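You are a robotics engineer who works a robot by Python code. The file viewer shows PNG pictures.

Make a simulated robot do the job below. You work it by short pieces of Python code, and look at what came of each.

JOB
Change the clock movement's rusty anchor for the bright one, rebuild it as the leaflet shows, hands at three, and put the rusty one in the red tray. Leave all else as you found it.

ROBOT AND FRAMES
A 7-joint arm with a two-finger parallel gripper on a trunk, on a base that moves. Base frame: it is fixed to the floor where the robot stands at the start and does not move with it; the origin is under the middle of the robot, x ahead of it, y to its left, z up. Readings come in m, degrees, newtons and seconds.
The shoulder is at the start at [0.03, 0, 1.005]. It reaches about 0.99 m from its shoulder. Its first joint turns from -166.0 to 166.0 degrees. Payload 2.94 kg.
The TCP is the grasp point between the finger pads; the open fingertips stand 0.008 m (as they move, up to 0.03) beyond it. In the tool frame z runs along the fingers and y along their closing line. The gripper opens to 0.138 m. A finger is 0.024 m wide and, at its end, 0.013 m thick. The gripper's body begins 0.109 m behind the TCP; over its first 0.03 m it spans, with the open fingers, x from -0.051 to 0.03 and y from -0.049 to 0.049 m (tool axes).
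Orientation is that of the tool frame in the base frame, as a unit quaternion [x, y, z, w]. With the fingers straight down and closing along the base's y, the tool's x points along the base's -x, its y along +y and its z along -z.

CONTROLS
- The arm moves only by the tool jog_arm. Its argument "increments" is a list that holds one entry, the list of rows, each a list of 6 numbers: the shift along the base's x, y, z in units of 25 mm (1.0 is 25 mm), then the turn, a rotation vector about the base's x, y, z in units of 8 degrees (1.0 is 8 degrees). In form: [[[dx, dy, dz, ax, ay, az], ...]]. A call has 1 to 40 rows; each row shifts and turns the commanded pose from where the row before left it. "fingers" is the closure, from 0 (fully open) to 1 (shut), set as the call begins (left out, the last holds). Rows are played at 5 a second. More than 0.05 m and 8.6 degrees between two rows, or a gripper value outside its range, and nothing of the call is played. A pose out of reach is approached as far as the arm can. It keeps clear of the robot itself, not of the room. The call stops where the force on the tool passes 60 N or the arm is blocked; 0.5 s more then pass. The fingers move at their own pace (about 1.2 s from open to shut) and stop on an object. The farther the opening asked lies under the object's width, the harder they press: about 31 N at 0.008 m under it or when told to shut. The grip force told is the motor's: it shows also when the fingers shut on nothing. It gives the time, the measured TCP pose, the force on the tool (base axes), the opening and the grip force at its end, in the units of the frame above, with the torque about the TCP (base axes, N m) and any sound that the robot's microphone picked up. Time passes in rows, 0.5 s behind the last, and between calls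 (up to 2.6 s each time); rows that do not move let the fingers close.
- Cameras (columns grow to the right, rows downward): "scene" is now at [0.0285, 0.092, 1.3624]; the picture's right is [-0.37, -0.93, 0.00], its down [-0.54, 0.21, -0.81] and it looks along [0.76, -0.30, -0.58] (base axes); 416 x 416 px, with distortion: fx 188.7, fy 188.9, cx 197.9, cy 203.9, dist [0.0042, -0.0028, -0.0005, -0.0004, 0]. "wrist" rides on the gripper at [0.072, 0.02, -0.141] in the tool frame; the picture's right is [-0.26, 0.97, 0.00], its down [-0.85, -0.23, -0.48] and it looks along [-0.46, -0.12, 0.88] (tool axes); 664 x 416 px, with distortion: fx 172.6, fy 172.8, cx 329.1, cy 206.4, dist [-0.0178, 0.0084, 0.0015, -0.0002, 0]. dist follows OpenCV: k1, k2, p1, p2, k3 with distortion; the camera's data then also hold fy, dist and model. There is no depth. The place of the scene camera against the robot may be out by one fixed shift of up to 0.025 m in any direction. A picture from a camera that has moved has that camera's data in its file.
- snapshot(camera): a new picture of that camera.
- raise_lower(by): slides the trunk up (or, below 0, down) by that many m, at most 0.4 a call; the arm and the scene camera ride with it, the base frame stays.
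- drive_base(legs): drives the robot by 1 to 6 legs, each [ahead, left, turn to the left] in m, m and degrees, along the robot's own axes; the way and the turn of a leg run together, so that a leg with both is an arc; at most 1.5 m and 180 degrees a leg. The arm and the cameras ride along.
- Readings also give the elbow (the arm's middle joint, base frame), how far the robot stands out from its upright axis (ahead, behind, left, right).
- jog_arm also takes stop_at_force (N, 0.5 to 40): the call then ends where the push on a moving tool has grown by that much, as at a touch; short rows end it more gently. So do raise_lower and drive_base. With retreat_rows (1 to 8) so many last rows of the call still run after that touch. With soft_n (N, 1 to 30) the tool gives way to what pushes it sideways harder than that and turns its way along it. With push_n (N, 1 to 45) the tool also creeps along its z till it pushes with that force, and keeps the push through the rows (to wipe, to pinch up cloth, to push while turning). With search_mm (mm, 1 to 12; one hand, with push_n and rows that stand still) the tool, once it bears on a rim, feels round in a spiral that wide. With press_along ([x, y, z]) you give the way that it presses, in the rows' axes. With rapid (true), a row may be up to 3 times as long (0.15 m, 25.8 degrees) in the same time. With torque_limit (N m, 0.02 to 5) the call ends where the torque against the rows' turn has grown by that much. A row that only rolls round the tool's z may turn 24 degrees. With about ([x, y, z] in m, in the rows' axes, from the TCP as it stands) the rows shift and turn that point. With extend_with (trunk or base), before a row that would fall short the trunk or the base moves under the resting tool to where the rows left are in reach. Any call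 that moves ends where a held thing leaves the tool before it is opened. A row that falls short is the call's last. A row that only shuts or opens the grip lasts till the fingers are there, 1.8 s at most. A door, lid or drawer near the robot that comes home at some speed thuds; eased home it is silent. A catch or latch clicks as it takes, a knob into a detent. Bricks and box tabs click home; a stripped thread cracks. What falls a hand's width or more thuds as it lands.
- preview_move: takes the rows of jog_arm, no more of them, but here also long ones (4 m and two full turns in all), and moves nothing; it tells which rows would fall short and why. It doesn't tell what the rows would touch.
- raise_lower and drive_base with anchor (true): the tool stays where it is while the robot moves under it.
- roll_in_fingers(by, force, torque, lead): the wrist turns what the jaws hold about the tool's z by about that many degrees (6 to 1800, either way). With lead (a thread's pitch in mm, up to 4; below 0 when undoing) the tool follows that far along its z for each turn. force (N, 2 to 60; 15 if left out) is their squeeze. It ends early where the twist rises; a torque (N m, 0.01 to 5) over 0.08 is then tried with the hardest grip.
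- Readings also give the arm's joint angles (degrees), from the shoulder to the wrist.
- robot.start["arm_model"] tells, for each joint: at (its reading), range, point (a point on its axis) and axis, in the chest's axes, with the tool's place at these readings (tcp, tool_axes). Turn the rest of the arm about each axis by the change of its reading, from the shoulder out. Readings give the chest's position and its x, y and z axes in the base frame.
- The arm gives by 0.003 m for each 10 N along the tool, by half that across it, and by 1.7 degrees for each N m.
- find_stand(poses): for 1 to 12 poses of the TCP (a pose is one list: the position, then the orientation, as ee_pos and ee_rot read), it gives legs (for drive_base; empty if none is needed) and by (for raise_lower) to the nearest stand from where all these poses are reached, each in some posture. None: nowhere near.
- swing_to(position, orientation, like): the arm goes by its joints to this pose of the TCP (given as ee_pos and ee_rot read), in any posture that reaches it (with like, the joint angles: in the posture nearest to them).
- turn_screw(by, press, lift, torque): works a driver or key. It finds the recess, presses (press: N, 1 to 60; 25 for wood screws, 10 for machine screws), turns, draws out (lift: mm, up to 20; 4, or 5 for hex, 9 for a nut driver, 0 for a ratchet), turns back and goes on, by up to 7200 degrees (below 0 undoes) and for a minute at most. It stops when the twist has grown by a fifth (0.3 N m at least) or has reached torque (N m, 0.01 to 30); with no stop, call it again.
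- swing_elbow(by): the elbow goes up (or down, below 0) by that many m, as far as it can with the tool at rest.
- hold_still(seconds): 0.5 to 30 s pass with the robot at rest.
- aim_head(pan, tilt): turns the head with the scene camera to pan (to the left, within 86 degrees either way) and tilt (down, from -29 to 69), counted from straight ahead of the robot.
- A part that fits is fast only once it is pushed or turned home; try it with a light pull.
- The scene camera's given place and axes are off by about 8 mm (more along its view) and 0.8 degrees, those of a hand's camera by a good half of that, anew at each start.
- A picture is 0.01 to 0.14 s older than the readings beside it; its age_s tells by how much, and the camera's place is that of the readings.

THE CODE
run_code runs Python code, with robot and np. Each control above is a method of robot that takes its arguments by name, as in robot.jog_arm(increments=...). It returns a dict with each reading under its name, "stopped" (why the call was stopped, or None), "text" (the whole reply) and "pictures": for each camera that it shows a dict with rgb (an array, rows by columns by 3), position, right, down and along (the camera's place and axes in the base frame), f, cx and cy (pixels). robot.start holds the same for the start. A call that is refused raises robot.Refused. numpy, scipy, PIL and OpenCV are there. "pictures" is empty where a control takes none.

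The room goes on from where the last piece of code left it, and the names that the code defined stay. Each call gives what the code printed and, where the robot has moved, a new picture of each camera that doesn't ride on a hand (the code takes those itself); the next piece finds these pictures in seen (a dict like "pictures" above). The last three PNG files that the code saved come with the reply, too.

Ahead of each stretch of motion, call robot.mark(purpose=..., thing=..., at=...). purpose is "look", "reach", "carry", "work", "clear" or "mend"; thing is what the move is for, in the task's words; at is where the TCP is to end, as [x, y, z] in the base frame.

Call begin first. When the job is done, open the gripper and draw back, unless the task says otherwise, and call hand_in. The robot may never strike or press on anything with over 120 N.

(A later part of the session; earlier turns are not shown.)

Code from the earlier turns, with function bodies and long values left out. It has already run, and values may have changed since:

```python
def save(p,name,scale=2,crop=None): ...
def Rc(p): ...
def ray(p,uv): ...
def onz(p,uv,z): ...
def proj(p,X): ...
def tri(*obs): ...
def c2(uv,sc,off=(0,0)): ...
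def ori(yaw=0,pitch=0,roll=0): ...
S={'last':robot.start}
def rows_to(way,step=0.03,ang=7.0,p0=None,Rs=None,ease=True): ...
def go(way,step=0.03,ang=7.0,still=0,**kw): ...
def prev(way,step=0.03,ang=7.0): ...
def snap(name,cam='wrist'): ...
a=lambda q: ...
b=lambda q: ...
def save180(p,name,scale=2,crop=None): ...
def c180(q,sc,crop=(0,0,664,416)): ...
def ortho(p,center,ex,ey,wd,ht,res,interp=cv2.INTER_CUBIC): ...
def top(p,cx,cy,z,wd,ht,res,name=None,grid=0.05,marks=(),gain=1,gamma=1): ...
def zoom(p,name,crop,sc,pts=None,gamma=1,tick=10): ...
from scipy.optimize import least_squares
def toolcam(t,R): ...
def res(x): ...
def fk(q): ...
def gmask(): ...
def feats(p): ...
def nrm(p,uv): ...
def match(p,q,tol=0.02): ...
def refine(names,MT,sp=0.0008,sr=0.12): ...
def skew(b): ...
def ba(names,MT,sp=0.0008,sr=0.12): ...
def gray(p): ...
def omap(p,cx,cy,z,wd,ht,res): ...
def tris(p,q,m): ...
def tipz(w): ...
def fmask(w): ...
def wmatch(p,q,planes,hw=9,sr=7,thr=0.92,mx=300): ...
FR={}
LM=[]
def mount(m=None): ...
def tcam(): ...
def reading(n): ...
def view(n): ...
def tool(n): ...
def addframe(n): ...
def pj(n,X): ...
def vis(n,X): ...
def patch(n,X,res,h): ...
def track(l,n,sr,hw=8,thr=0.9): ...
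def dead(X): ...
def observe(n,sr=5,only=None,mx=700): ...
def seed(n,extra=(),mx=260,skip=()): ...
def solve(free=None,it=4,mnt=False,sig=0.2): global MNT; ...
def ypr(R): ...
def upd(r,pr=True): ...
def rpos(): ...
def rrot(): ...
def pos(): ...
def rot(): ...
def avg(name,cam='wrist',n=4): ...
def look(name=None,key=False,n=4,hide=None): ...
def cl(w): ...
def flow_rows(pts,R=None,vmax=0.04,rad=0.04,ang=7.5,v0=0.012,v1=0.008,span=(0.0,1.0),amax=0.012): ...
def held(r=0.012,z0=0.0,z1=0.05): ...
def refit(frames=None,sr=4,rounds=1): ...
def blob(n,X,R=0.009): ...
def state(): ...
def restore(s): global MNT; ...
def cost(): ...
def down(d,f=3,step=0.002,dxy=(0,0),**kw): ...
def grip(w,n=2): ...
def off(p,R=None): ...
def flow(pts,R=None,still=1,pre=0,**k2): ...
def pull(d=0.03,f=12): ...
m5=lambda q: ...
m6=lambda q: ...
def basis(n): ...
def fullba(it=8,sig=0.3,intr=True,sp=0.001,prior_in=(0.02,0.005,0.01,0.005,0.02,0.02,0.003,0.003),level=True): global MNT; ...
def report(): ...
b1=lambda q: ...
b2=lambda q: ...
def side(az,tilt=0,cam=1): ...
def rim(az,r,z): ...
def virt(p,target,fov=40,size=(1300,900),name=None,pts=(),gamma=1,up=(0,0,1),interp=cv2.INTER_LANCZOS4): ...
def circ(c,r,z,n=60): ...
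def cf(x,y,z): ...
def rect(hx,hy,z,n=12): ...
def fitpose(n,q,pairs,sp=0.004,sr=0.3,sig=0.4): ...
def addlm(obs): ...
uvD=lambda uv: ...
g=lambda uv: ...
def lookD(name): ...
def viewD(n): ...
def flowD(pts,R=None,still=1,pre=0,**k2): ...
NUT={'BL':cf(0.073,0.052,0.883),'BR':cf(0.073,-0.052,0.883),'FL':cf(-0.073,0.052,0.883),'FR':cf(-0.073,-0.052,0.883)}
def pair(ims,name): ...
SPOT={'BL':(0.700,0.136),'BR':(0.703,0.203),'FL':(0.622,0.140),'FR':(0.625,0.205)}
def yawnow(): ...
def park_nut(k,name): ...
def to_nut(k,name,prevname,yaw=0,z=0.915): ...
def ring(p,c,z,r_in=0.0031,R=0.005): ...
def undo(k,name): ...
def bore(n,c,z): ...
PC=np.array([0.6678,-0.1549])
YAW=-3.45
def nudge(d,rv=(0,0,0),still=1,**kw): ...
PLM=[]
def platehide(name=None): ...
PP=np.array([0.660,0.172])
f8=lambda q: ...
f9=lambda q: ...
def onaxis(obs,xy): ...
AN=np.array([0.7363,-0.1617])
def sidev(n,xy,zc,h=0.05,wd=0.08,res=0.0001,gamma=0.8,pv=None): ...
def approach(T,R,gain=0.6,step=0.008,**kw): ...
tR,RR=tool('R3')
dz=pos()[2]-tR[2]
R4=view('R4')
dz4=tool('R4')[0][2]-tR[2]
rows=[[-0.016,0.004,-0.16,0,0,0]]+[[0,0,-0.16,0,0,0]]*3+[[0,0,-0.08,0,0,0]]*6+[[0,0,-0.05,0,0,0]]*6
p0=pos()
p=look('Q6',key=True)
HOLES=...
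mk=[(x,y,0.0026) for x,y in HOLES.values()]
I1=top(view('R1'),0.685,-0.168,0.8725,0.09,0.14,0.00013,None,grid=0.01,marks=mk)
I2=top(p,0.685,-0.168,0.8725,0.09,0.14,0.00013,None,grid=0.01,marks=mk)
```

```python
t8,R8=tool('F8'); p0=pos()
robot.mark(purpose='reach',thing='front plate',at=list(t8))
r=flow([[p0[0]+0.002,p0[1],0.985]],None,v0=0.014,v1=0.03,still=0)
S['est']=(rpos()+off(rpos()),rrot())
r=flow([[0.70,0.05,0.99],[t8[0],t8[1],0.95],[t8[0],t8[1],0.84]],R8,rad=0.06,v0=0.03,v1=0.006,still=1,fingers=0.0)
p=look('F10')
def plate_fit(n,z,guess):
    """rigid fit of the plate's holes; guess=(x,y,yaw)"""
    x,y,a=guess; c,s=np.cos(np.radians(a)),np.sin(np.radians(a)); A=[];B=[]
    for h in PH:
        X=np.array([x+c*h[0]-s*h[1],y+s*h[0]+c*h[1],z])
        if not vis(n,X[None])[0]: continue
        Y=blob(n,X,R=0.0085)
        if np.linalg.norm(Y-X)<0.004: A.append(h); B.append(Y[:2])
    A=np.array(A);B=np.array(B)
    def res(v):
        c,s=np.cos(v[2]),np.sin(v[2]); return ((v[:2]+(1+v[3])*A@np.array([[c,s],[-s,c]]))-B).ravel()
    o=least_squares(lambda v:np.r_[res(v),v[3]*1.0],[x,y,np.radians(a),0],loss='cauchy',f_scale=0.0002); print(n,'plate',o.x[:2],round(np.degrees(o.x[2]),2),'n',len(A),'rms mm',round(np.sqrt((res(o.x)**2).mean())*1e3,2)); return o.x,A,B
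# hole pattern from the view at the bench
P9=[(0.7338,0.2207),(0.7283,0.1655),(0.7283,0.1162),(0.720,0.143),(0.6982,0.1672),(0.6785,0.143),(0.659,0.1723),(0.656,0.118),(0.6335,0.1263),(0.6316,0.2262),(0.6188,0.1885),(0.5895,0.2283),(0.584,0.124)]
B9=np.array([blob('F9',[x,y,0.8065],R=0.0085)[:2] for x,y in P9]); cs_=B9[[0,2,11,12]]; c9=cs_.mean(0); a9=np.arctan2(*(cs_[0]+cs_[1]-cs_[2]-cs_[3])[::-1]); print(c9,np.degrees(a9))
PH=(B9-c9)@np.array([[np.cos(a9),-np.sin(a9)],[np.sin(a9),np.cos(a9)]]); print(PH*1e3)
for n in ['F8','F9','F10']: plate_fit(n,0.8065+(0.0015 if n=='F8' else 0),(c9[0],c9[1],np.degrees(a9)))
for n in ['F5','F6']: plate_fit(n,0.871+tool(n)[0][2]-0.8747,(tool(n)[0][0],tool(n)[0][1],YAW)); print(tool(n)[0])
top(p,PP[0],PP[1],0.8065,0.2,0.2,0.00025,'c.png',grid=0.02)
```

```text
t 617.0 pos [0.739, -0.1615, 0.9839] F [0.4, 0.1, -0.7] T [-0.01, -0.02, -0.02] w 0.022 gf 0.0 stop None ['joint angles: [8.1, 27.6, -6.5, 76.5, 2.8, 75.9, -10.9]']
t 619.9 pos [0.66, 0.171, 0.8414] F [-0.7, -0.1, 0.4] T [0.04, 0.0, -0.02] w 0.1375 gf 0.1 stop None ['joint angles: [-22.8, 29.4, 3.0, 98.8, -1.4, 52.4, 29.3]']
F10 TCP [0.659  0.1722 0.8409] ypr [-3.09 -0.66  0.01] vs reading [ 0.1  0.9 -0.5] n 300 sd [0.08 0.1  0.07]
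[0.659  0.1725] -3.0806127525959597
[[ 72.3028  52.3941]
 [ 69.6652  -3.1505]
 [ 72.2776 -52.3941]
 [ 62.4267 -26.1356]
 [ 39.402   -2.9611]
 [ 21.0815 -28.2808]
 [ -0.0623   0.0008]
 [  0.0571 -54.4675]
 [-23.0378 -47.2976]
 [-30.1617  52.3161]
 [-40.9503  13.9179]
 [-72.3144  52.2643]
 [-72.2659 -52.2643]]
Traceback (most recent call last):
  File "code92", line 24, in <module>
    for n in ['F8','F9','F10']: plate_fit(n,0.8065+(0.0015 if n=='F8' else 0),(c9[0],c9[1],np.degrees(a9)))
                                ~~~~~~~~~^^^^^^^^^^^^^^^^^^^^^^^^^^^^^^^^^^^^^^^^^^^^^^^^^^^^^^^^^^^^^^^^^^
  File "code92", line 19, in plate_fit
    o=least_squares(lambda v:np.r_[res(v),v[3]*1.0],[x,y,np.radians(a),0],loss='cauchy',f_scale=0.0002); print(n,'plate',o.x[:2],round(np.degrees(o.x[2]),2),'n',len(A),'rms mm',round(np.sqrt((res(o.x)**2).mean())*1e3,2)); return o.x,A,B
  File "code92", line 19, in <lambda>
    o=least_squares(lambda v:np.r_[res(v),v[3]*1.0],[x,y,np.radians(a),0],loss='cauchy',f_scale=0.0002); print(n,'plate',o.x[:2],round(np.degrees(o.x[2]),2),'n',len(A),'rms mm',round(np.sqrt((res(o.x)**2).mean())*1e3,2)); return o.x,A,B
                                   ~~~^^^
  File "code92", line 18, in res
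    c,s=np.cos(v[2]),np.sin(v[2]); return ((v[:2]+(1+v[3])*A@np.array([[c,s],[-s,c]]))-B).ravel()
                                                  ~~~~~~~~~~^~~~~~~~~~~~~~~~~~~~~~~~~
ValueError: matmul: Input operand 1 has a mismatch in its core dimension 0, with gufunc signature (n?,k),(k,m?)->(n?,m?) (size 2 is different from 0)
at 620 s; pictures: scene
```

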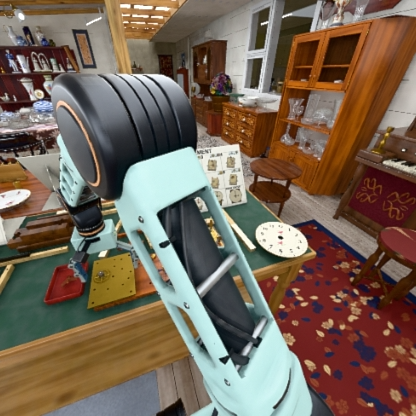

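```python
B9=np.array([blob('F9',[x,y,0.8077],R=0.0085)[:2] for x,y in P9]); cs_=B9[[0,2,11,12]]; c9=cs_.mean(0); a9=np.arctan2(*(cs_[0]+cs_[1]-cs_[2]-cs_[3])[::-1])
PH=(B9-c9)@np.array([[np.cos(a9),-np.sin(a9)],[np.sin(a9),np.cos(a9)]])
def plate_fit(n,z,guess,skip=()):
    x,y,a=guess; c,s=np.cos(np.radians(a)),np.sin(np.radians(a)); A=[];B=[]
    for i,h in enumerate(PH):
        if i in skip: continue
        X=np.array([x+c*h[0]-s*h[1],y+s*h[0]+c*h[1],z]); Y=blob(n,X,R=0.0085)
        if np.linalg.norm(Y-X)<0.004: A.append(h); B.append(Y[:2])
    A=np.array(A);B=np.array(B)
    def res(v):
        c,s=np.cos(v[2]),np.sin(v[2]); return ((v[:2]+A@np.array([[c,s],[-s,c]]))-B).ravel()
    o=least_squares(res,[x,y,np.radians(a)],loss='cauchy',f_scale=0.0002); t,R=tool(n)
    print(n,'plate',o.x[:2],round(np.degrees(o.x[2]),2),'n',len(A),'med mm',round(np.median(np.abs(res(o.x)))*1e3,2),'| plate-TCP',np.round((o.x[:2]-t[:2])*1e3,2),'yaw',round(np.degrees(o.x[2])-ypr(R)[0],2)); return o.x
for n in ['F8','F9','F10']: v=plate_fit(n,0.8077,(c9[0],c9[1],np.degrees(a9)))
for n in ['F5','F6']: plate_fit(n,0.871+tool(n)[0][2]-0.8747,(tool(n)[0][0],tool(n)[0][1],YAW))
plate_fit('F4',0.871,(0.6678,-0.1549,YAW),skip=(0,2,6,11,12))
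top(p,PP[0],PP[1],0.8077,0.2,0.2,0.00025,'c.png',grid=0.02)
```

```text
F8 plate [0.6587 0.1725] -3.07 n 13 med mm 0.07 | plate-TCP [-0.61  0.07] yaw 0.16
F9 plate [0.6586 0.1727] -3.08 n 13 med mm 0.0 | plate-TCP [0.01 0.85] yaw 0.13
F10 plate [0.6587 0.1726] -3.07 n 13 med mm 0.06 | plate-TCP [-0.37  0.36] yaw 0.02
F5 plate [ 0.6688 -0.1547] -3.35 n 13 med mm 0.17 | plate-TCP [-0.53 -0.  ] yaw 0.18
F6 plate [ 0.6673 -0.1546] -3.38 n 13 med mm 0.16 | plate-TCP [-0.52 -0.09] yaw 0.14
F4 plate [ 0.6675 -0.1543] -3.54 n 7 med mm 0.16 | plate-TCP [-0.73  0.35] yaw -0.03
at 620 s; pictures: c.png
```

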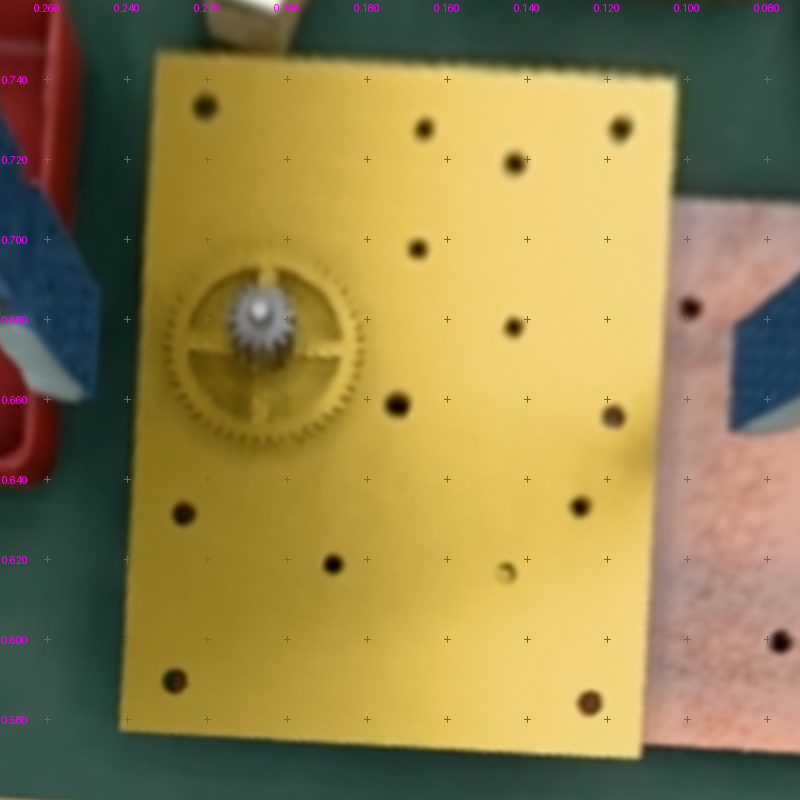

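```python
r=approach([0.6592,0.1726,0.8115],ori(-3.2,0.0),gain=0.7,step=0.006,stop_at_force=3)
p=look('F11')
if abs(pos()[1]-0.1726)<0.001 and abs(pos()[2]-0.8115)<0.002:
    r=upd(robot.jog_arm(increments=[[[0.]*6]*4],fingers=cl(0.116)))
    p=look('F12'); plate_fit('F12',0.8077,(0.6587,0.1726,-3.07))
top(p,PP[0],PP[1],0.8077,0.2,0.2,0.00025,'c.png',grid=0.02)
```

```text
t 621.5 pos [0.6589, 0.1735, 0.8101] F [-0.5, 0.2, 0.1] T [-0.01, -0.03, -0.03] w 0.1375 gf 0.1 stop None ['joint angles: [-23.4, 31.9, 2.7, 100.4, -2.0, 48.0, 30.0]']
F11 TCP [0.6583 0.1736 0.8106] ypr [-3.09 -0.18 -0.16] vs reading [-0.1 -0.  -0.5] n 282 sd [0.06 0.08 0.06]
at 622 s; pictures: scene, c.png
```

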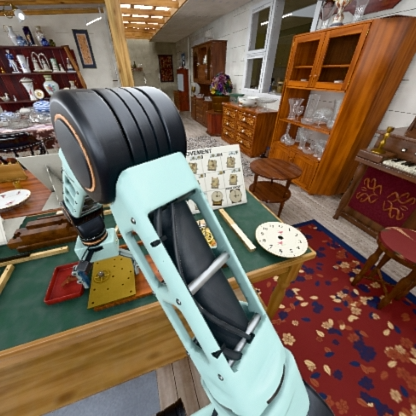

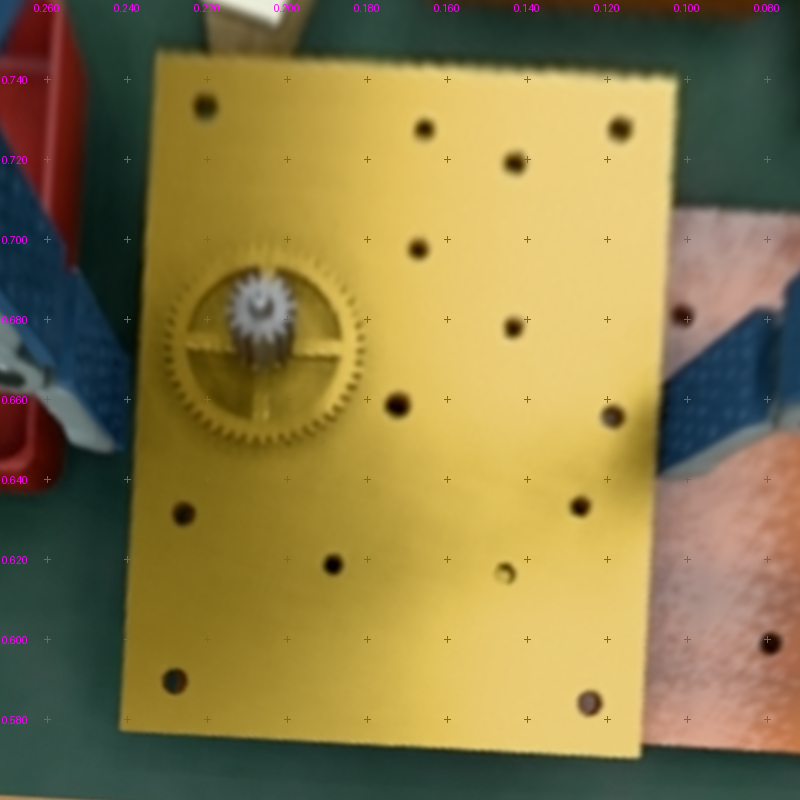

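```python
r=nudge([0.0003,-0.0008,0.0003],still=4,fingers=cl(0.116))
p=look('F12'); v=plate_fit('F12',0.8077,(0.6587,0.1726,-3.07))
top(p,PP[0],PP[1],0.8077,0.2,0.2,0.00025,'c.png',grid=0.02)
```

```text
t 623.1 pos [0.6591, 0.1726, 0.8112] F [0.4, -1.7, 1.7] T [0.24, 0.29, 0.07] w 0.1296 gf 30.6 stop None ['mean force: [0.13, -0.09, 0.68]', 'joint angles: [-23.4, 31.8, 2.7, 100.4, -2.1, 48.0, 30.0]']
F12 TCP [0.6584 0.1727 0.8112] ypr [-3.06 -0.17 -0.17] vs reading [-0.6  0.2  0.1] n 292 sd [0.06 0.07 0.05]
F12 plate [0.6587 0.1727] -3.04 n 13 med mm 0.09 | plate-TCP [ 0.25 -0.01] yaw 0.03
at 623 s; pictures: scene, c.png
```

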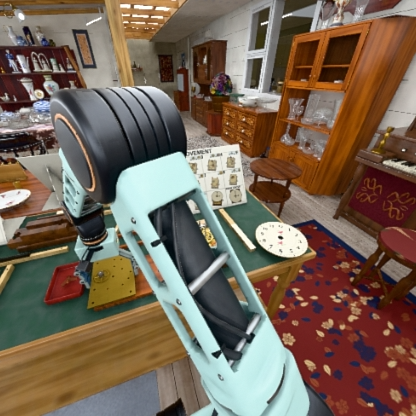

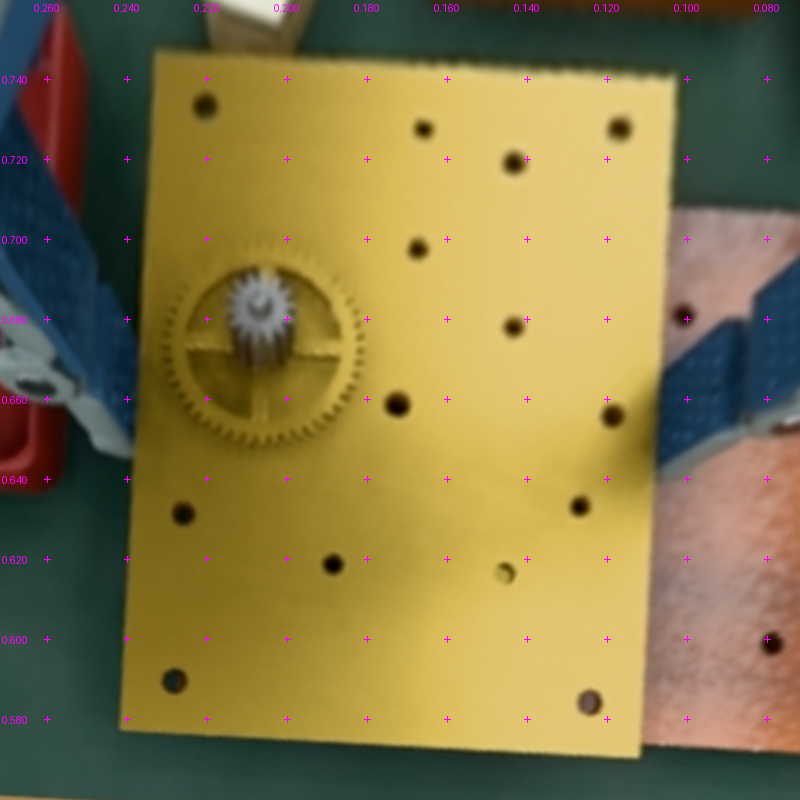

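```python
for l in LM:
    X=l['X']
    if 0.565<X[0]<0.755 and 0.095<X[1]<0.25 and X[2]>0.795 and not l.get('off'): l['off']=True
EXTRA=[(0.50,0.68,-0.535,-0.355,0.8145)]
p0=pos(); Rpl=ori(YAW,-0.17)
robot.mark(purpose='carry',thing='front plate',at=[PC[0],PC[1],0.8745])
r=flow([[p0[0],p0[1],0.975],[PC[0],PC[1],0.985],[PC[0]-0.0002,PC[1],0.947]],Rpl,rad=0.05,vmax=0.03,amax=0.006,v0=0.004,v1=0.005,still=2)
p=look('F13',hide=platehide())
v=plate_fit('F13',pos()[2]-0.0035,(pos()[0],pos()[1],YAW))
s_=avg('s6','scene'); save(s_,'b.png',12,(165,195,250,280))
top(p,PC[0],PC[1],pos()[2]-0.0035,0.2,0.2,0.00025,'c.png',grid=0.02)
```

```text
t 628.0 pos [0.6676, -0.1552, 0.9478] F [-0.1, -0.3, -8.2] T [-0.03, 0.03, -0.02] w 0.1296 gf 31.3 stop None ['mean force: [0.16, -0.37, -7.85]', 'joint angles: [6.6, 18.2, -8.9, 96.9, 3.0, 65.3, -13.0]']
F13 TCP [ 0.6682 -0.1546  0.9482] ypr [-3.4  -0.19 -0.02] vs reading [-0.3  1.   0. ] n 510 sd [0.05 0.07 0.04]
F13 plate [ 0.6686 -0.1547] -3.39 n 13 med mm 0.2 | plate-TCP [ 0.36 -0.11] yaw 0.01
at 628 s; pictures: scene, b.png, c.png
```

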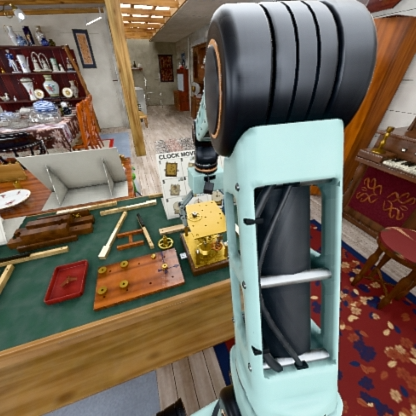

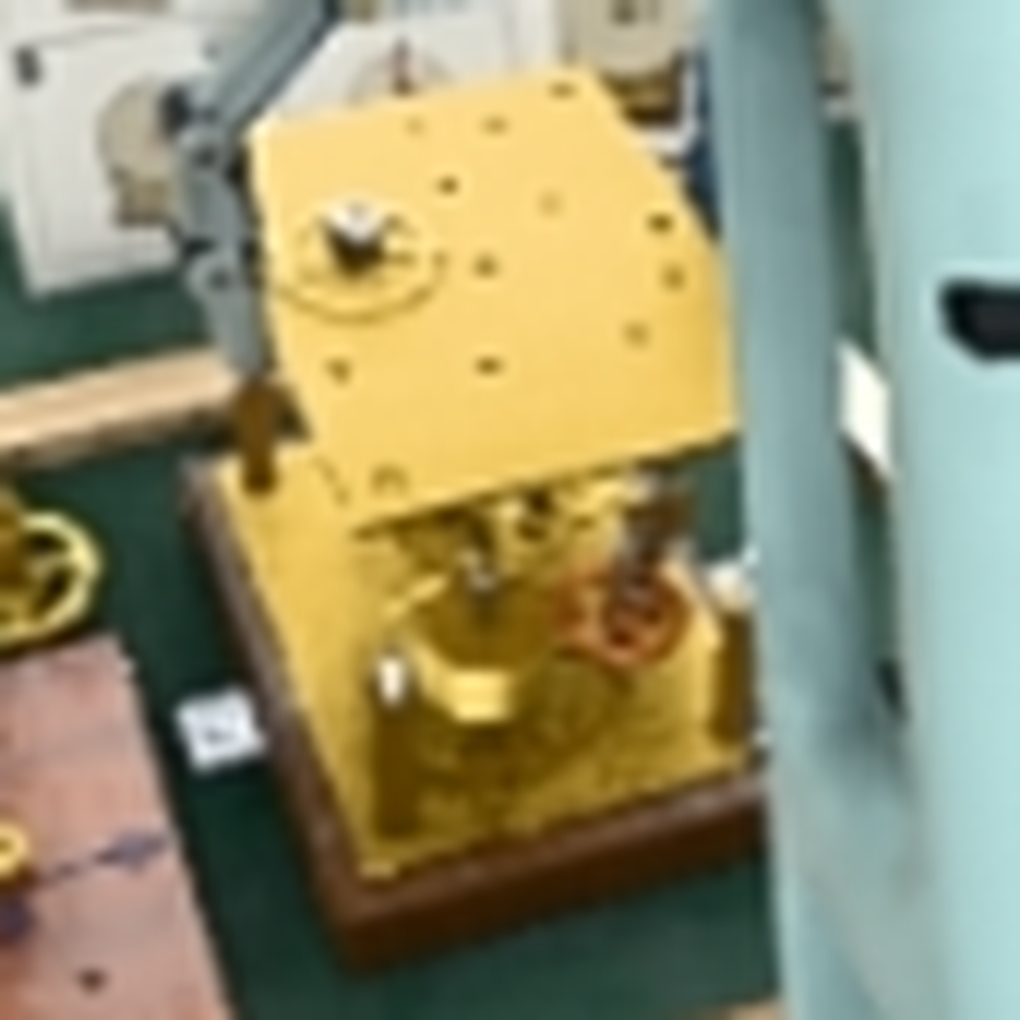

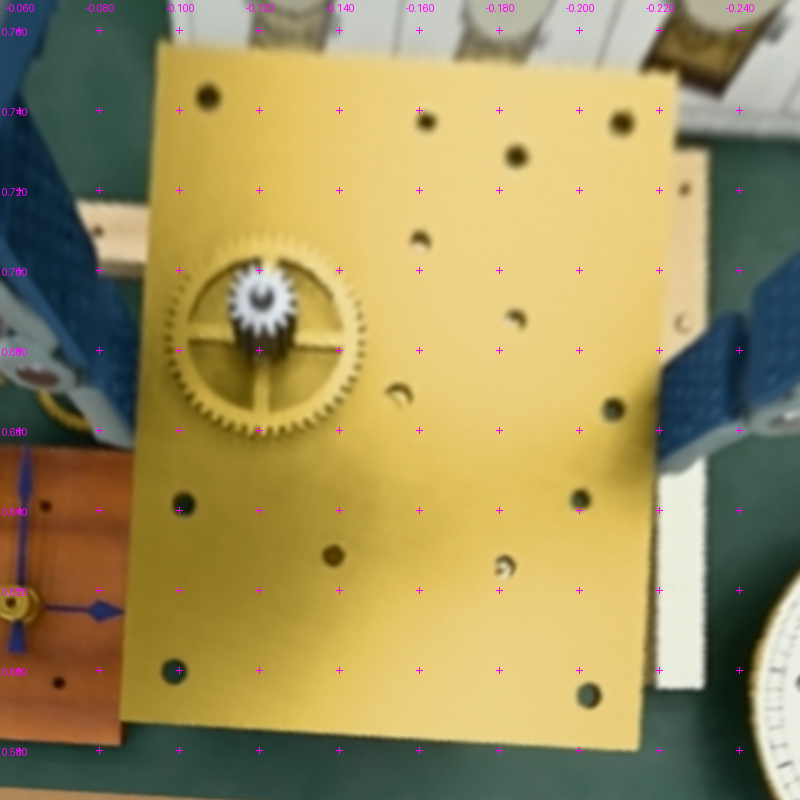

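```python
robot.mark(purpose='work',thing='front plate',at=[PC[0],PC[1],0.8745])
rows=[[-0.032,-0.008,-0.08,0,0,0]]+[[0,0,-0.08,0,0,0]]*7+[[0,0,-0.2,0,0,0]]*8+[[0.]*6]
r=upd(robot.jog_arm(increments=[rows],stop_at_force=3.5))
p=look('F14',hide=platehide())
v=plate_fit('F14',pos()[2]-0.0035,(pos()[0],pos()[1],YAW),skip=(6,))
top(p,PC[0],PC[1],pos()[2]-0.0035,0.2,0.2,0.00022,'c.png',grid=0.02)
```

```text
t 631.6 pos [0.6673, -0.1542, 0.8913] F [-0.4, -0.5, -7.7] T [-0.02, 0.03, 0.03] w 0.1296 gf 31.2 stop None ['joint angles: [7.0, 21.6, -8.5, 101.8, 3.7, 57.0, -13.6]']
F14 TCP [ 0.6673 -0.1553  0.892 ] ypr [-3.45 -0.2  -0.01] vs reading [ 0.9 -0.3  0.4] n 561 sd [0.03 0.06 0.03]
F14 plate [ 0.6677 -0.1554] -3.44 n 12 med mm 0.17 | plate-TCP [ 0.4  -0.09] yaw 0.01
at 632 s; pictures: scene, c.png
```

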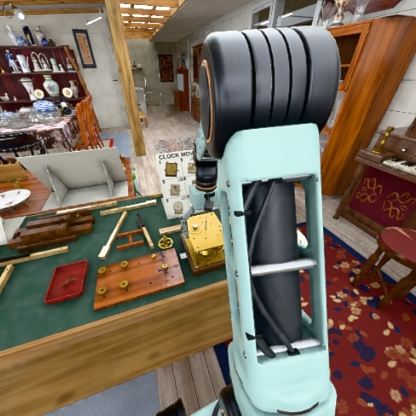

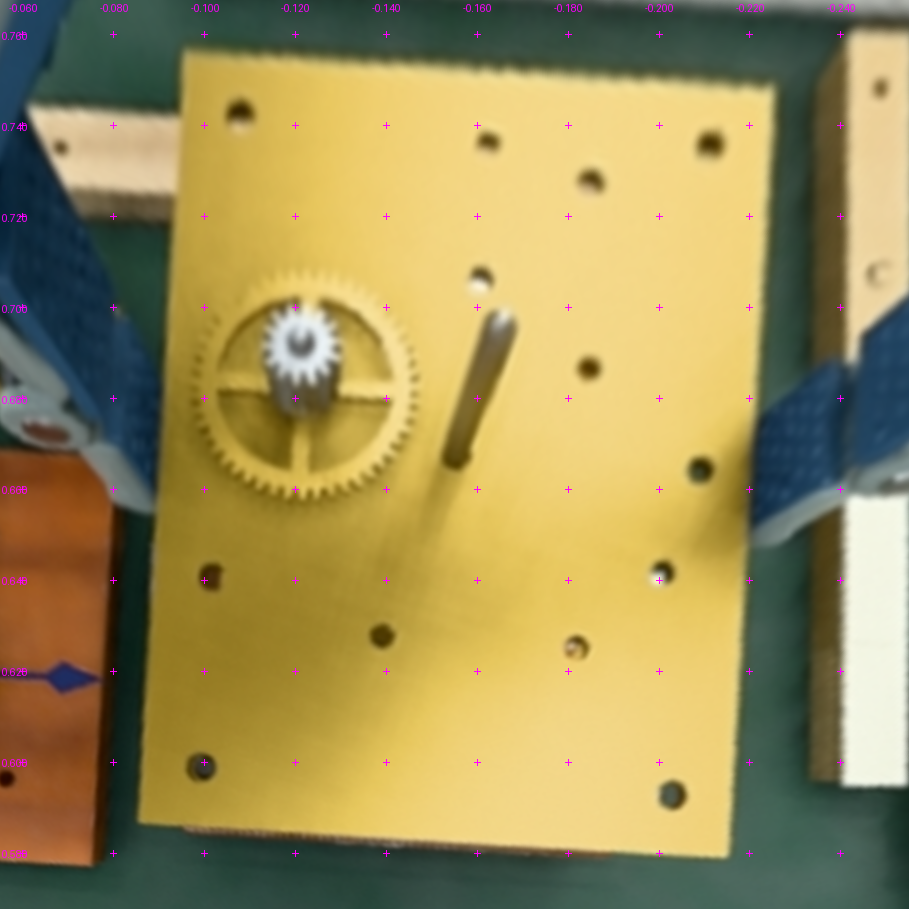

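```python
rows=[[0,0.024,-0.04,0,0,0]]+[[0,0,-0.05,0,0,0]]*16
r=upd(robot.jog_arm(increments=[rows],stop_at_force=7))
p=look('F15',hide=platehide())
v=plate_fit('F15',0.871,(pos()[0],pos()[1],YAW),skip=(0,2,6,11,12))
I1=top(view('F4'),PC[0],PC[1],0.871,0.15,0.19,0.0002,None,grid=0.02); I2=top(p,PC[0],PC[1],0.871,0.15,0.19,0.0002,None,grid=0.02); pair([I1,I2],'a.png')
```

```text
t 635.7 pos [0.6675, -0.1529, 0.874] F [0.0, -0.4, -4.5] T [-0.09, -0.12, -0.07] w 0.1296 gf 31.2 stop stopped in row 17: the force on the tool changed by as much as was asked; the commanded pose now lies on the row's line, as far along as the tool got ['joint angles: [6.8, 22.9, -8.4, 103.0, 3.8, 54.4, -13.4]', "stopped in row 17: the force on the tool changed by as much as was asked; the commanded pose now lies on the row's line, as far along as the tool got"]
F15 TCP [ 0.6674 -0.1539  0.8743] ypr [-3.45 -0.15 -0.17] vs reading [-0.5 -0.3 -0.5] n 572 sd [0.03 0.06 0.03]
F15 plate [ 0.6675 -0.1536] -3.63 n 7 med mm 0.13 | plate-TCP [0.14 0.38] yaw -0.18
at 636 s; pictures: scene, a.png
```

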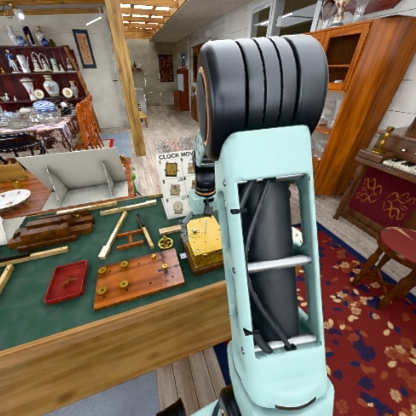

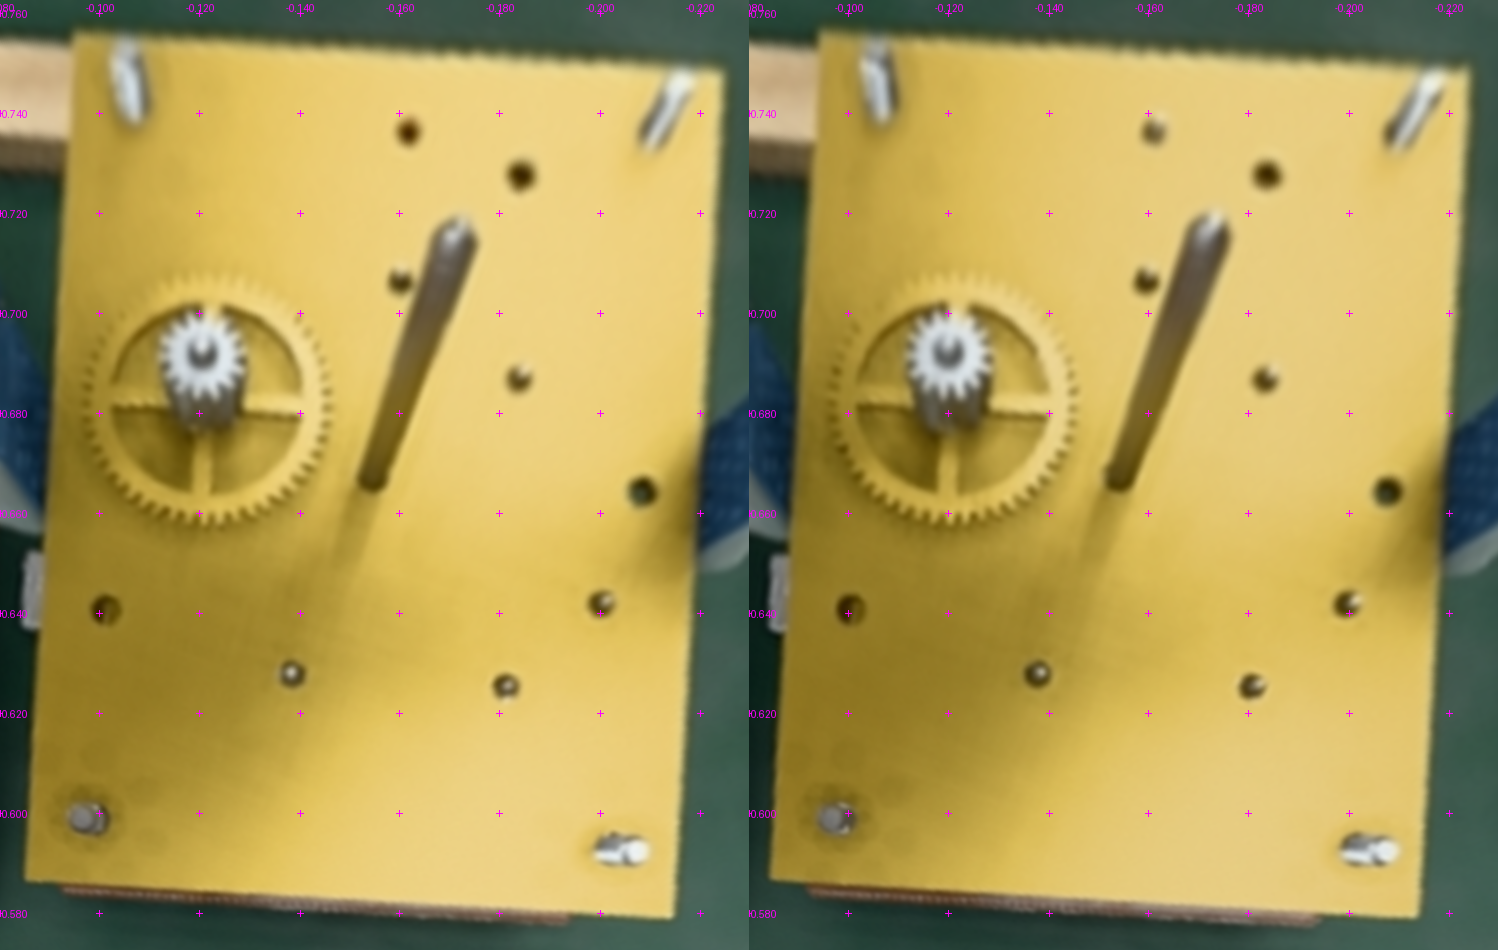

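```python
r=nudge([0,-0.0007,-0.002],still=2)
p=look('F16',hide=platehide()); v=plate_fit('F16',0.871,(pos()[0],pos()[1],YAW),skip=(0,2,6,11,12))
```

```text
t 636.4 pos [0.6672, -0.154, 0.8737] F [-0.6, 1.0, 0.9] T [-0.44, -0.02, -0.03] w 0.1296 gf 31.2 stop None ['mean force: [0.33, 0.81, -0.49]', 'joint angles: [7.0, 23.0, -8.4, 103.0, 3.9, 54.3, -13.6]']
F16 TCP [ 0.6675 -0.1547  0.8743] ypr [-3.46 -0.1  -0.19] vs reading [ 0.3  0.  -0.8] n 571 sd [0.03 0.06 0.02]
F16 plate [ 0.6676 -0.1545] -3.5 n 7 med mm 0.12 | plate-TCP [0.12 0.19] yaw -0.05
at 636 s; pictures: scene
```

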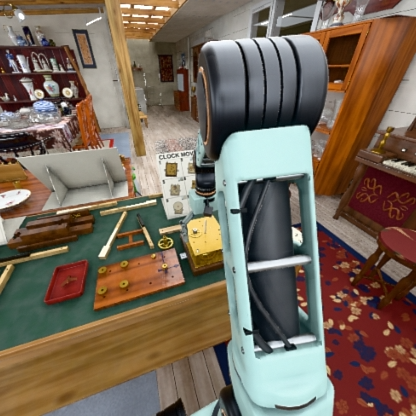

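```python
AX=np.array([0.6679,-0.1547])
STUD={'BL':cf(0.072,0.052,0.881),'BR':cf(0.072,-0.052,0.881),'FL':cf(-0.072,0.052,0.881),'FR':cf(-0.072,-0.052,0.881)}
p0=pos()
robot.mark(purpose='clear',thing='front plate',at=[p0[0],p0[1],0.91])
r=flow([[p0[0],p0[1],0.909]],None,pre=2,v0=0.006,v1=0.02,amax=0.008,still=0,fingers=0.0)
for l in PLM: l['off']=False
for l in LM:
    X=l['X']
    if 0.57<X[0]<0.765 and -0.235<X[1]<-0.075 and 0.80<X[2]<0.868: l['off']=True
    if l in [] : pass
```

```text
t 638.9 pos [0.6655, -0.155, 0.9075] F [-0.1, 0.1, -0.3] T [0.01, 0.03, 0.02] w 0.138 gf 0.1 stop None ['joint angles: [6.9, 20.3, -8.6, 100.9, 3.3, 59.0, -13.3]']
at 639 s; pictures: scene
```

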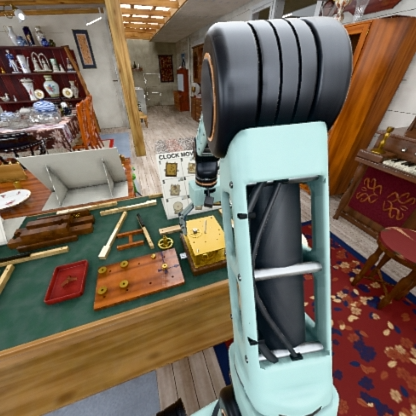

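```python
p=look('F17')
I1=top(view('F1'),PC[0],PC[1],0.871,0.15,0.19,0.0002,None,grid=0.02); I2=top(p,PC[0],PC[1],0.871,0.15,0.19,0.0002,None,grid=0.02); pair([I1,I2],'a.png')
ZN=0.7902+0.0123
top(p,0.66,0.17,ZN,0.14,0.14,0.0002,'b.png',grid=0.01)
```

```text
F17 TCP [ 0.6658 -0.1554  0.9076] ypr [-3.44 -0.01 -0.2 ] vs reading [ 0.1 -0.2  0.1] n 576 sd [0.04 0.06 0.03]
at 639 s; pictures: a.png, b.png
```

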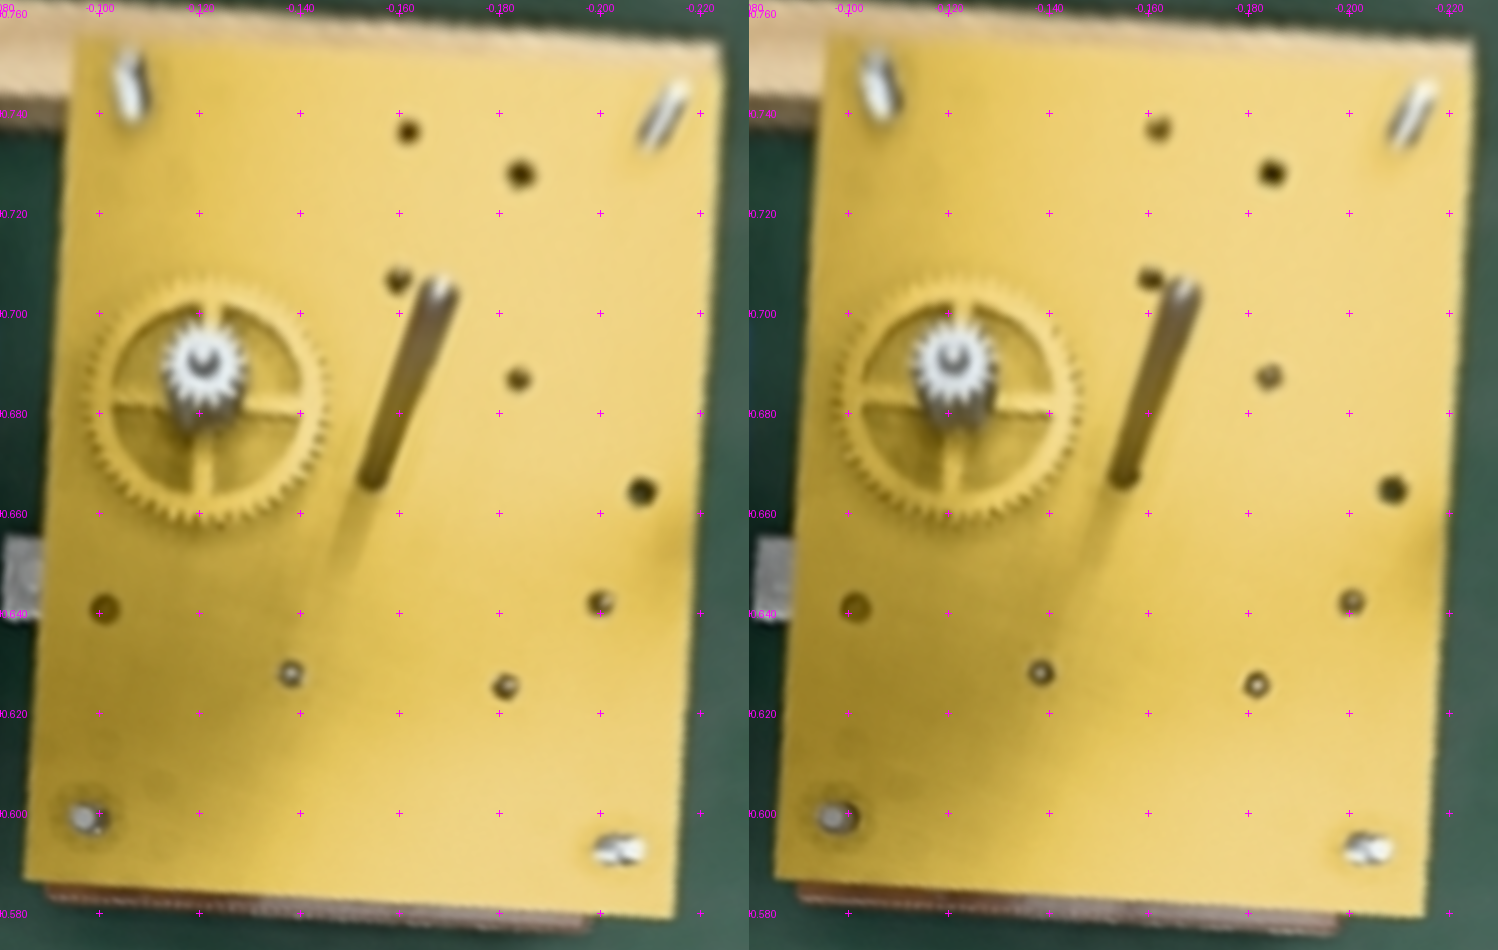

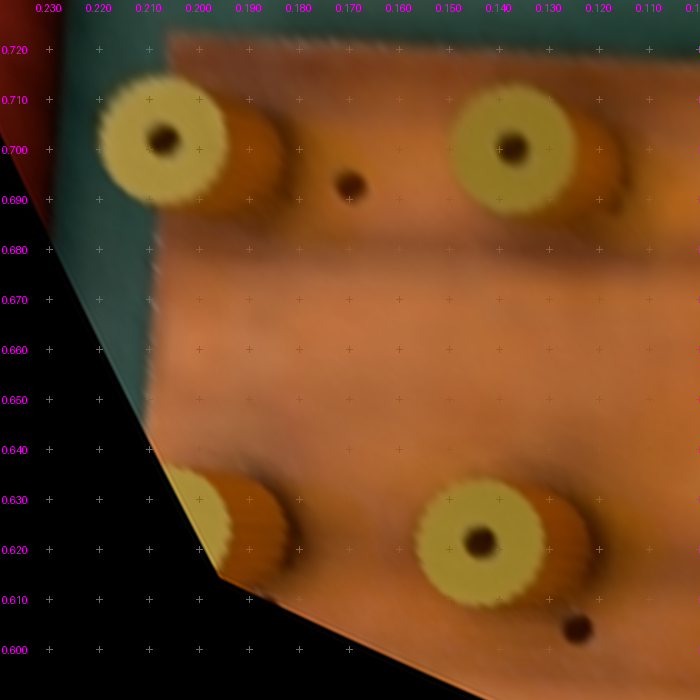

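```python
import inspect
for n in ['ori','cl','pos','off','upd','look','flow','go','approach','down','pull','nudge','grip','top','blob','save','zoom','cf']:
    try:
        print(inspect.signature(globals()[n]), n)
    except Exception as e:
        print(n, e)
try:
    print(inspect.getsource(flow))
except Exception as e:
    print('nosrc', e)
print(STUD, SPOT, NUT)
print(S.keys())
print(pos(), rpos())
```

```text
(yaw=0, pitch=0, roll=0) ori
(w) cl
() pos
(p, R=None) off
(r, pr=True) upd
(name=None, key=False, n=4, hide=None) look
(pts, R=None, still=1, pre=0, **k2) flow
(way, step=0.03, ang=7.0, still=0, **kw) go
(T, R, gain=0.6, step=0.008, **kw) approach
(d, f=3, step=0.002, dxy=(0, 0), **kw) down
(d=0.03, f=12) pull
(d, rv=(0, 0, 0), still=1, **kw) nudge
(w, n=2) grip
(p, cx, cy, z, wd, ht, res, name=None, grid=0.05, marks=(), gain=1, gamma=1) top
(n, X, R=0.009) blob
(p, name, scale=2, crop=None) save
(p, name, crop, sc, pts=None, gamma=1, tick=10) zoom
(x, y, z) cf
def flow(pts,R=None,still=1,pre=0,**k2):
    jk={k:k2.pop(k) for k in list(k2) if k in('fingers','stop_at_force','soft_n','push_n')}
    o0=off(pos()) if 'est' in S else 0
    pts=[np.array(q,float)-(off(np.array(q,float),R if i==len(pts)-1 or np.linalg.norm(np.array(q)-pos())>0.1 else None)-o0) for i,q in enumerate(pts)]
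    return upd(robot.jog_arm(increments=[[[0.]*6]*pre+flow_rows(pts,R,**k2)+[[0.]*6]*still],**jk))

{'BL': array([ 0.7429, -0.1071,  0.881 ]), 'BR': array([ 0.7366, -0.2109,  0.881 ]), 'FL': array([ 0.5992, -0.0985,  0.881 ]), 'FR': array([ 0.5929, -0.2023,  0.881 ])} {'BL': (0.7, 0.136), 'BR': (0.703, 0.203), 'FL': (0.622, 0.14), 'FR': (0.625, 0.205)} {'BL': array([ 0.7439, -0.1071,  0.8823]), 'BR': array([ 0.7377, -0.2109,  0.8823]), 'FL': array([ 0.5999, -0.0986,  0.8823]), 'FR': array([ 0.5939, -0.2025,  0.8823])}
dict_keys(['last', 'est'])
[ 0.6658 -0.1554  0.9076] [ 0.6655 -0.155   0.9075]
at 639 s; pictures: none, as the robot has not moved
```

```python
print(list(FR.keys()))
for k in FR:
    t=tool(k); print(k,np.round(t[0],4),np.round(ypr(t[1]),1))
```

```text
['w0', 'w1', 'A1', 'A2', 'A3', 'A4', 'A5', 'f1', 'B1', 'B2', 'B3', 'M1', 'M2', 'M3', 'M4', 'M5', 'M6', 'H1', 'H2', 'H3', 'H4', 'H5', 'H6', 'N1', 'N2', 'N3', 'N4', 'N5', 'N6', 'PBL', 'GBR', 'UBR', 'PBR', 'GFR', 'UFR', 'PFR', 'GFL', 'UFL', 'PFL', 'F1', 'F2', 'F3', 'F4', 'F5', 'F6', 'F7', 'F8', 'F9', 'R1', 'R2', 'R3', 'R4', 'Q1', 'Q2', 'Q3', 'Q4', 'Q5', 'Q6', 'F10', 'F11', 'F12', 'F13', 'F14', 'F15', 'F16', 'F17']
w0 [0.4243 0.0847 1.0728] [-0. -0. -0.]
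w1 [0.6006 0.0435 1.073 ] [-0.1 -0.  -0. ]
A1 [ 0.7581 -0.2151  1.0301] [-0.2 20.  -0.1]
A2 [ 0.6777 -0.1615  1.0055] [ 0.3  0.4 -0.2]
A3 [ 0.6675 -0.1562  0.9734] [-0.2 -0.2  0.1]
A4 [ 0.6701 -0.1558  0.9554] [-0.2 -0.1  0. ]
A5 [ 0.6693 -0.1551  0.9566] [ 0.3 -0.1  0. ]
f1 [ 0.6683 -0.1556  0.9799] [ 0.3 -0.1  0. ]
B1 [0.7126 0.0815 0.8454] [-0.3  0.4  0.3]
B2 [0.7009 0.0349 0.8226] [ 0.3 -0.3 -0.2]
B3 [0.7    0.0355 0.8764] [-0.3  0.1 -0.1]
M1 [ 0.6706 -0.155   0.9486] [0.3 0.3 0. ]
M2 [ 0.6699 -0.1553  0.9449] [-0.2 -0.2  0.2]
M3 [ 0.6687 -0.1547  0.9724] [-0.2 -0.2  0.2]
M4 [0.6375 0.0095 0.845 ] [ 0.2 -0.1  0.1]
M5 [0.6373 0.0088 0.8287] [ 0.2 -0.1  0. ]
M6 [0.6385 0.0115 0.8688] [0.2 0.1 0.1]
H1 [ 0.6683 -0.1543  0.9869] [-0.  -0.1 -0.4]
H2 [ 0.6695 -0.1552  0.9409] [-0.1  0.   0.1]
H3 [ 0.6698 -0.1555  0.9405] [-0.   0.   0.1]
H4 [ 0.6695 -0.1561  1.0131] [-0.1  0.   0.1]
H5 [ 0.7592 -0.0222  0.8463] [ 0.4 -0.   0.1]
H6 [ 0.7588 -0.0229  0.8844] [0.5 0.  0.1]
N1 [ 0.746  -0.1073  0.9216] [ 0.  -0.1 -0.2]
N2 [ 0.7438 -0.1068  0.9068] [-0.1  0.1  0.3]
N3 [ 0.7438 -0.1068  0.9068] [-0.   0.1  0.3]
N4 [ 0.743  -0.1072  0.9074] [179.8   0.2   0.1]
N5 [ 0.7431 -0.1077  0.9098] [-179.5   -0.3    0.6]
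N6 [ 0.7436 -0.1074  0.9163] [-179.4   -0.4    0.2]
PBL [0.6999 0.1358 0.8259] [90.1 -0.2  0.2]
GBR [ 0.736  -0.2113  0.915 ] [ 0.  -0.2 -0.3]
UBR [ 0.7374 -0.2113  0.916 ] [171.3   0.   -0.3]
PBR [0.7016 0.205  0.8274] [90.1 -0.1  0.1]
GFR [ 0.5918 -0.2017  0.915 ] [ 0.  -0.4 -0.1]
UFR [ 0.5935 -0.2029  0.916 ] [130.4  -0.7   0.2]
PFR [0.624  0.2049 0.8266] [90.4 -0.1 -0.1]
GFL [ 0.6    -0.0988  0.9158] [-0.1 -0.3 -0.5]
UFL [ 0.6002 -0.0997  0.9166] [150.3   0.5  -0.2]
PFL [0.6213 0.1411 0.827 ] [90.3 -0.1  0. ]
F1 [ 0.667  -0.1533  0.907 ] [-3.6  0.2 -0.1]
F2 [ 0.6677 -0.1563  0.8749] [-3.5 -0.3  0.1]
F3 [ 0.668  -0.1555  0.8744] [-3.6 -0.3  0. ]
F4 [ 0.6682 -0.1547  0.8747] [-3.5 -0.3  0.1]
F5 [ 0.6693 -0.1547  0.8926] [-3.5 -0.3  0. ]
F6 [ 0.6678 -0.1546  0.9522] [-3.5 -0.3  0. ]
F7 [0.6604 0.1718 0.8209] [-3.3  0.4  0.1]
F8 [0.6593 0.1725 0.8117] [-3.2 -0.2  0.1]
F9 [0.6586 0.1718 0.8813] [-3.2 -0.1  0.2]
R1 [ 0.736  -0.1601  0.9159] [-3.6 -0.2 -0.1]
R2 [ 0.7372 -0.1614  0.8852] [-3.6 -0.2 -0.1]
R3 [ 0.737  -0.1614  0.8853] [-3.6 -0.2 -0.2]
R4 [ 0.7377 -0.1615  0.9181] [-3.6 -0.1 -0.2]
Q1 [0.6013 0.0619 0.8845] [-3.3  0.2 -0.1]
Q2 [0.6014 0.0647 0.8549] [-3.3  0.3 -0.1]
Q3 [0.6008 0.0645 0.855 ] [-3.3 -0.1  0.1]
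Q4 [ 0.7378 -0.1615  0.9165] [-3.7 -0.  -0.3]
Q5 [ 0.7371 -0.1611  0.885 ] [-3.8  0.  -0.3]
Q6 [ 0.7369 -0.1609  0.916 ] [-3.8  0.1 -0.4]
F10 [0.659  0.1722 0.8409] [-3.1 -0.7  0. ]
F11 [0.6583 0.1736 0.8106] [-3.1 -0.2 -0.2]
F12 [0.6584 0.1727 0.8112] [-3.1 -0.2 -0.2]
F13 [ 0.6682 -0.1546  0.9482] [-3.4 -0.2 -0. ]
F14 [ 0.6673 -0.1553  0.892 ] [-3.5 -0.2 -0. ]
F15 [ 0.6674 -0.1539  0.8743] [-3.5 -0.2 -0.2]
F16 [ 0.6675 -0.1547  0.8743] [-3.5 -0.1 -0.2]
F17 [ 0.6658 -0.1554  0.9076] [-3.4 -0.  -0.2]
at 639 s; pictures: none, as the robot has not moved
```

```python
save(view('F17'),'a.png',2)
top(view('F10'),0.66,0.17,0.803,0.16,0.16,0.0002,'b.png',grid=0.02)
save(view('PFL'),'c.png',2)
for k,n in [('BL','PBL'),('BR','PBR'),('FR','PFR'),('FL','PFL')]: print(k,tool(n)[0])
print(S['last']['text'])
```

```text
BL [0.6999 0.1358 0.8259]
BR [0.7016 0.205  0.8274]
FR [0.624  0.2049 0.8266]
FL [0.6213 0.1411 0.827 ]
time: 638.9
ee_pos: [0.6655, -0.155, 0.9075]
ee_rot: [0.031, 1.0, -0.002, -0.001]
contact_force: [-0.1, 0.1, -0.3]
torque: [0.01, 0.03, 0.02]
grip_width: 0.138
finger_force: 0.1
joint angles: [6.9, 20.3, -8.6, 100.9, 3.3, 59.0, -13.3]
elbow: [0.3602, -0.0669, 1.3333]
joints allow a turn about the tool's z of: [230.0, -170.0]
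trunk travel left (down, up): [-0.225, 0.229]
robot x, y, heading: [0.175, -0.0385, 0.0]
stands out: [0.541, 0.283, 0.283, 0.283]
chest position: [0.1771, -0.0406, 1.0054]
chest axes: [[1.0, -0.0016, 0.0], [0.0016, 1.0, 0.0], [0.0, 0.0, 1.0]]
head pan, tilt: [-21.6, 35.4]
at 639 s; pictures: a.png, b.png, c.png
```

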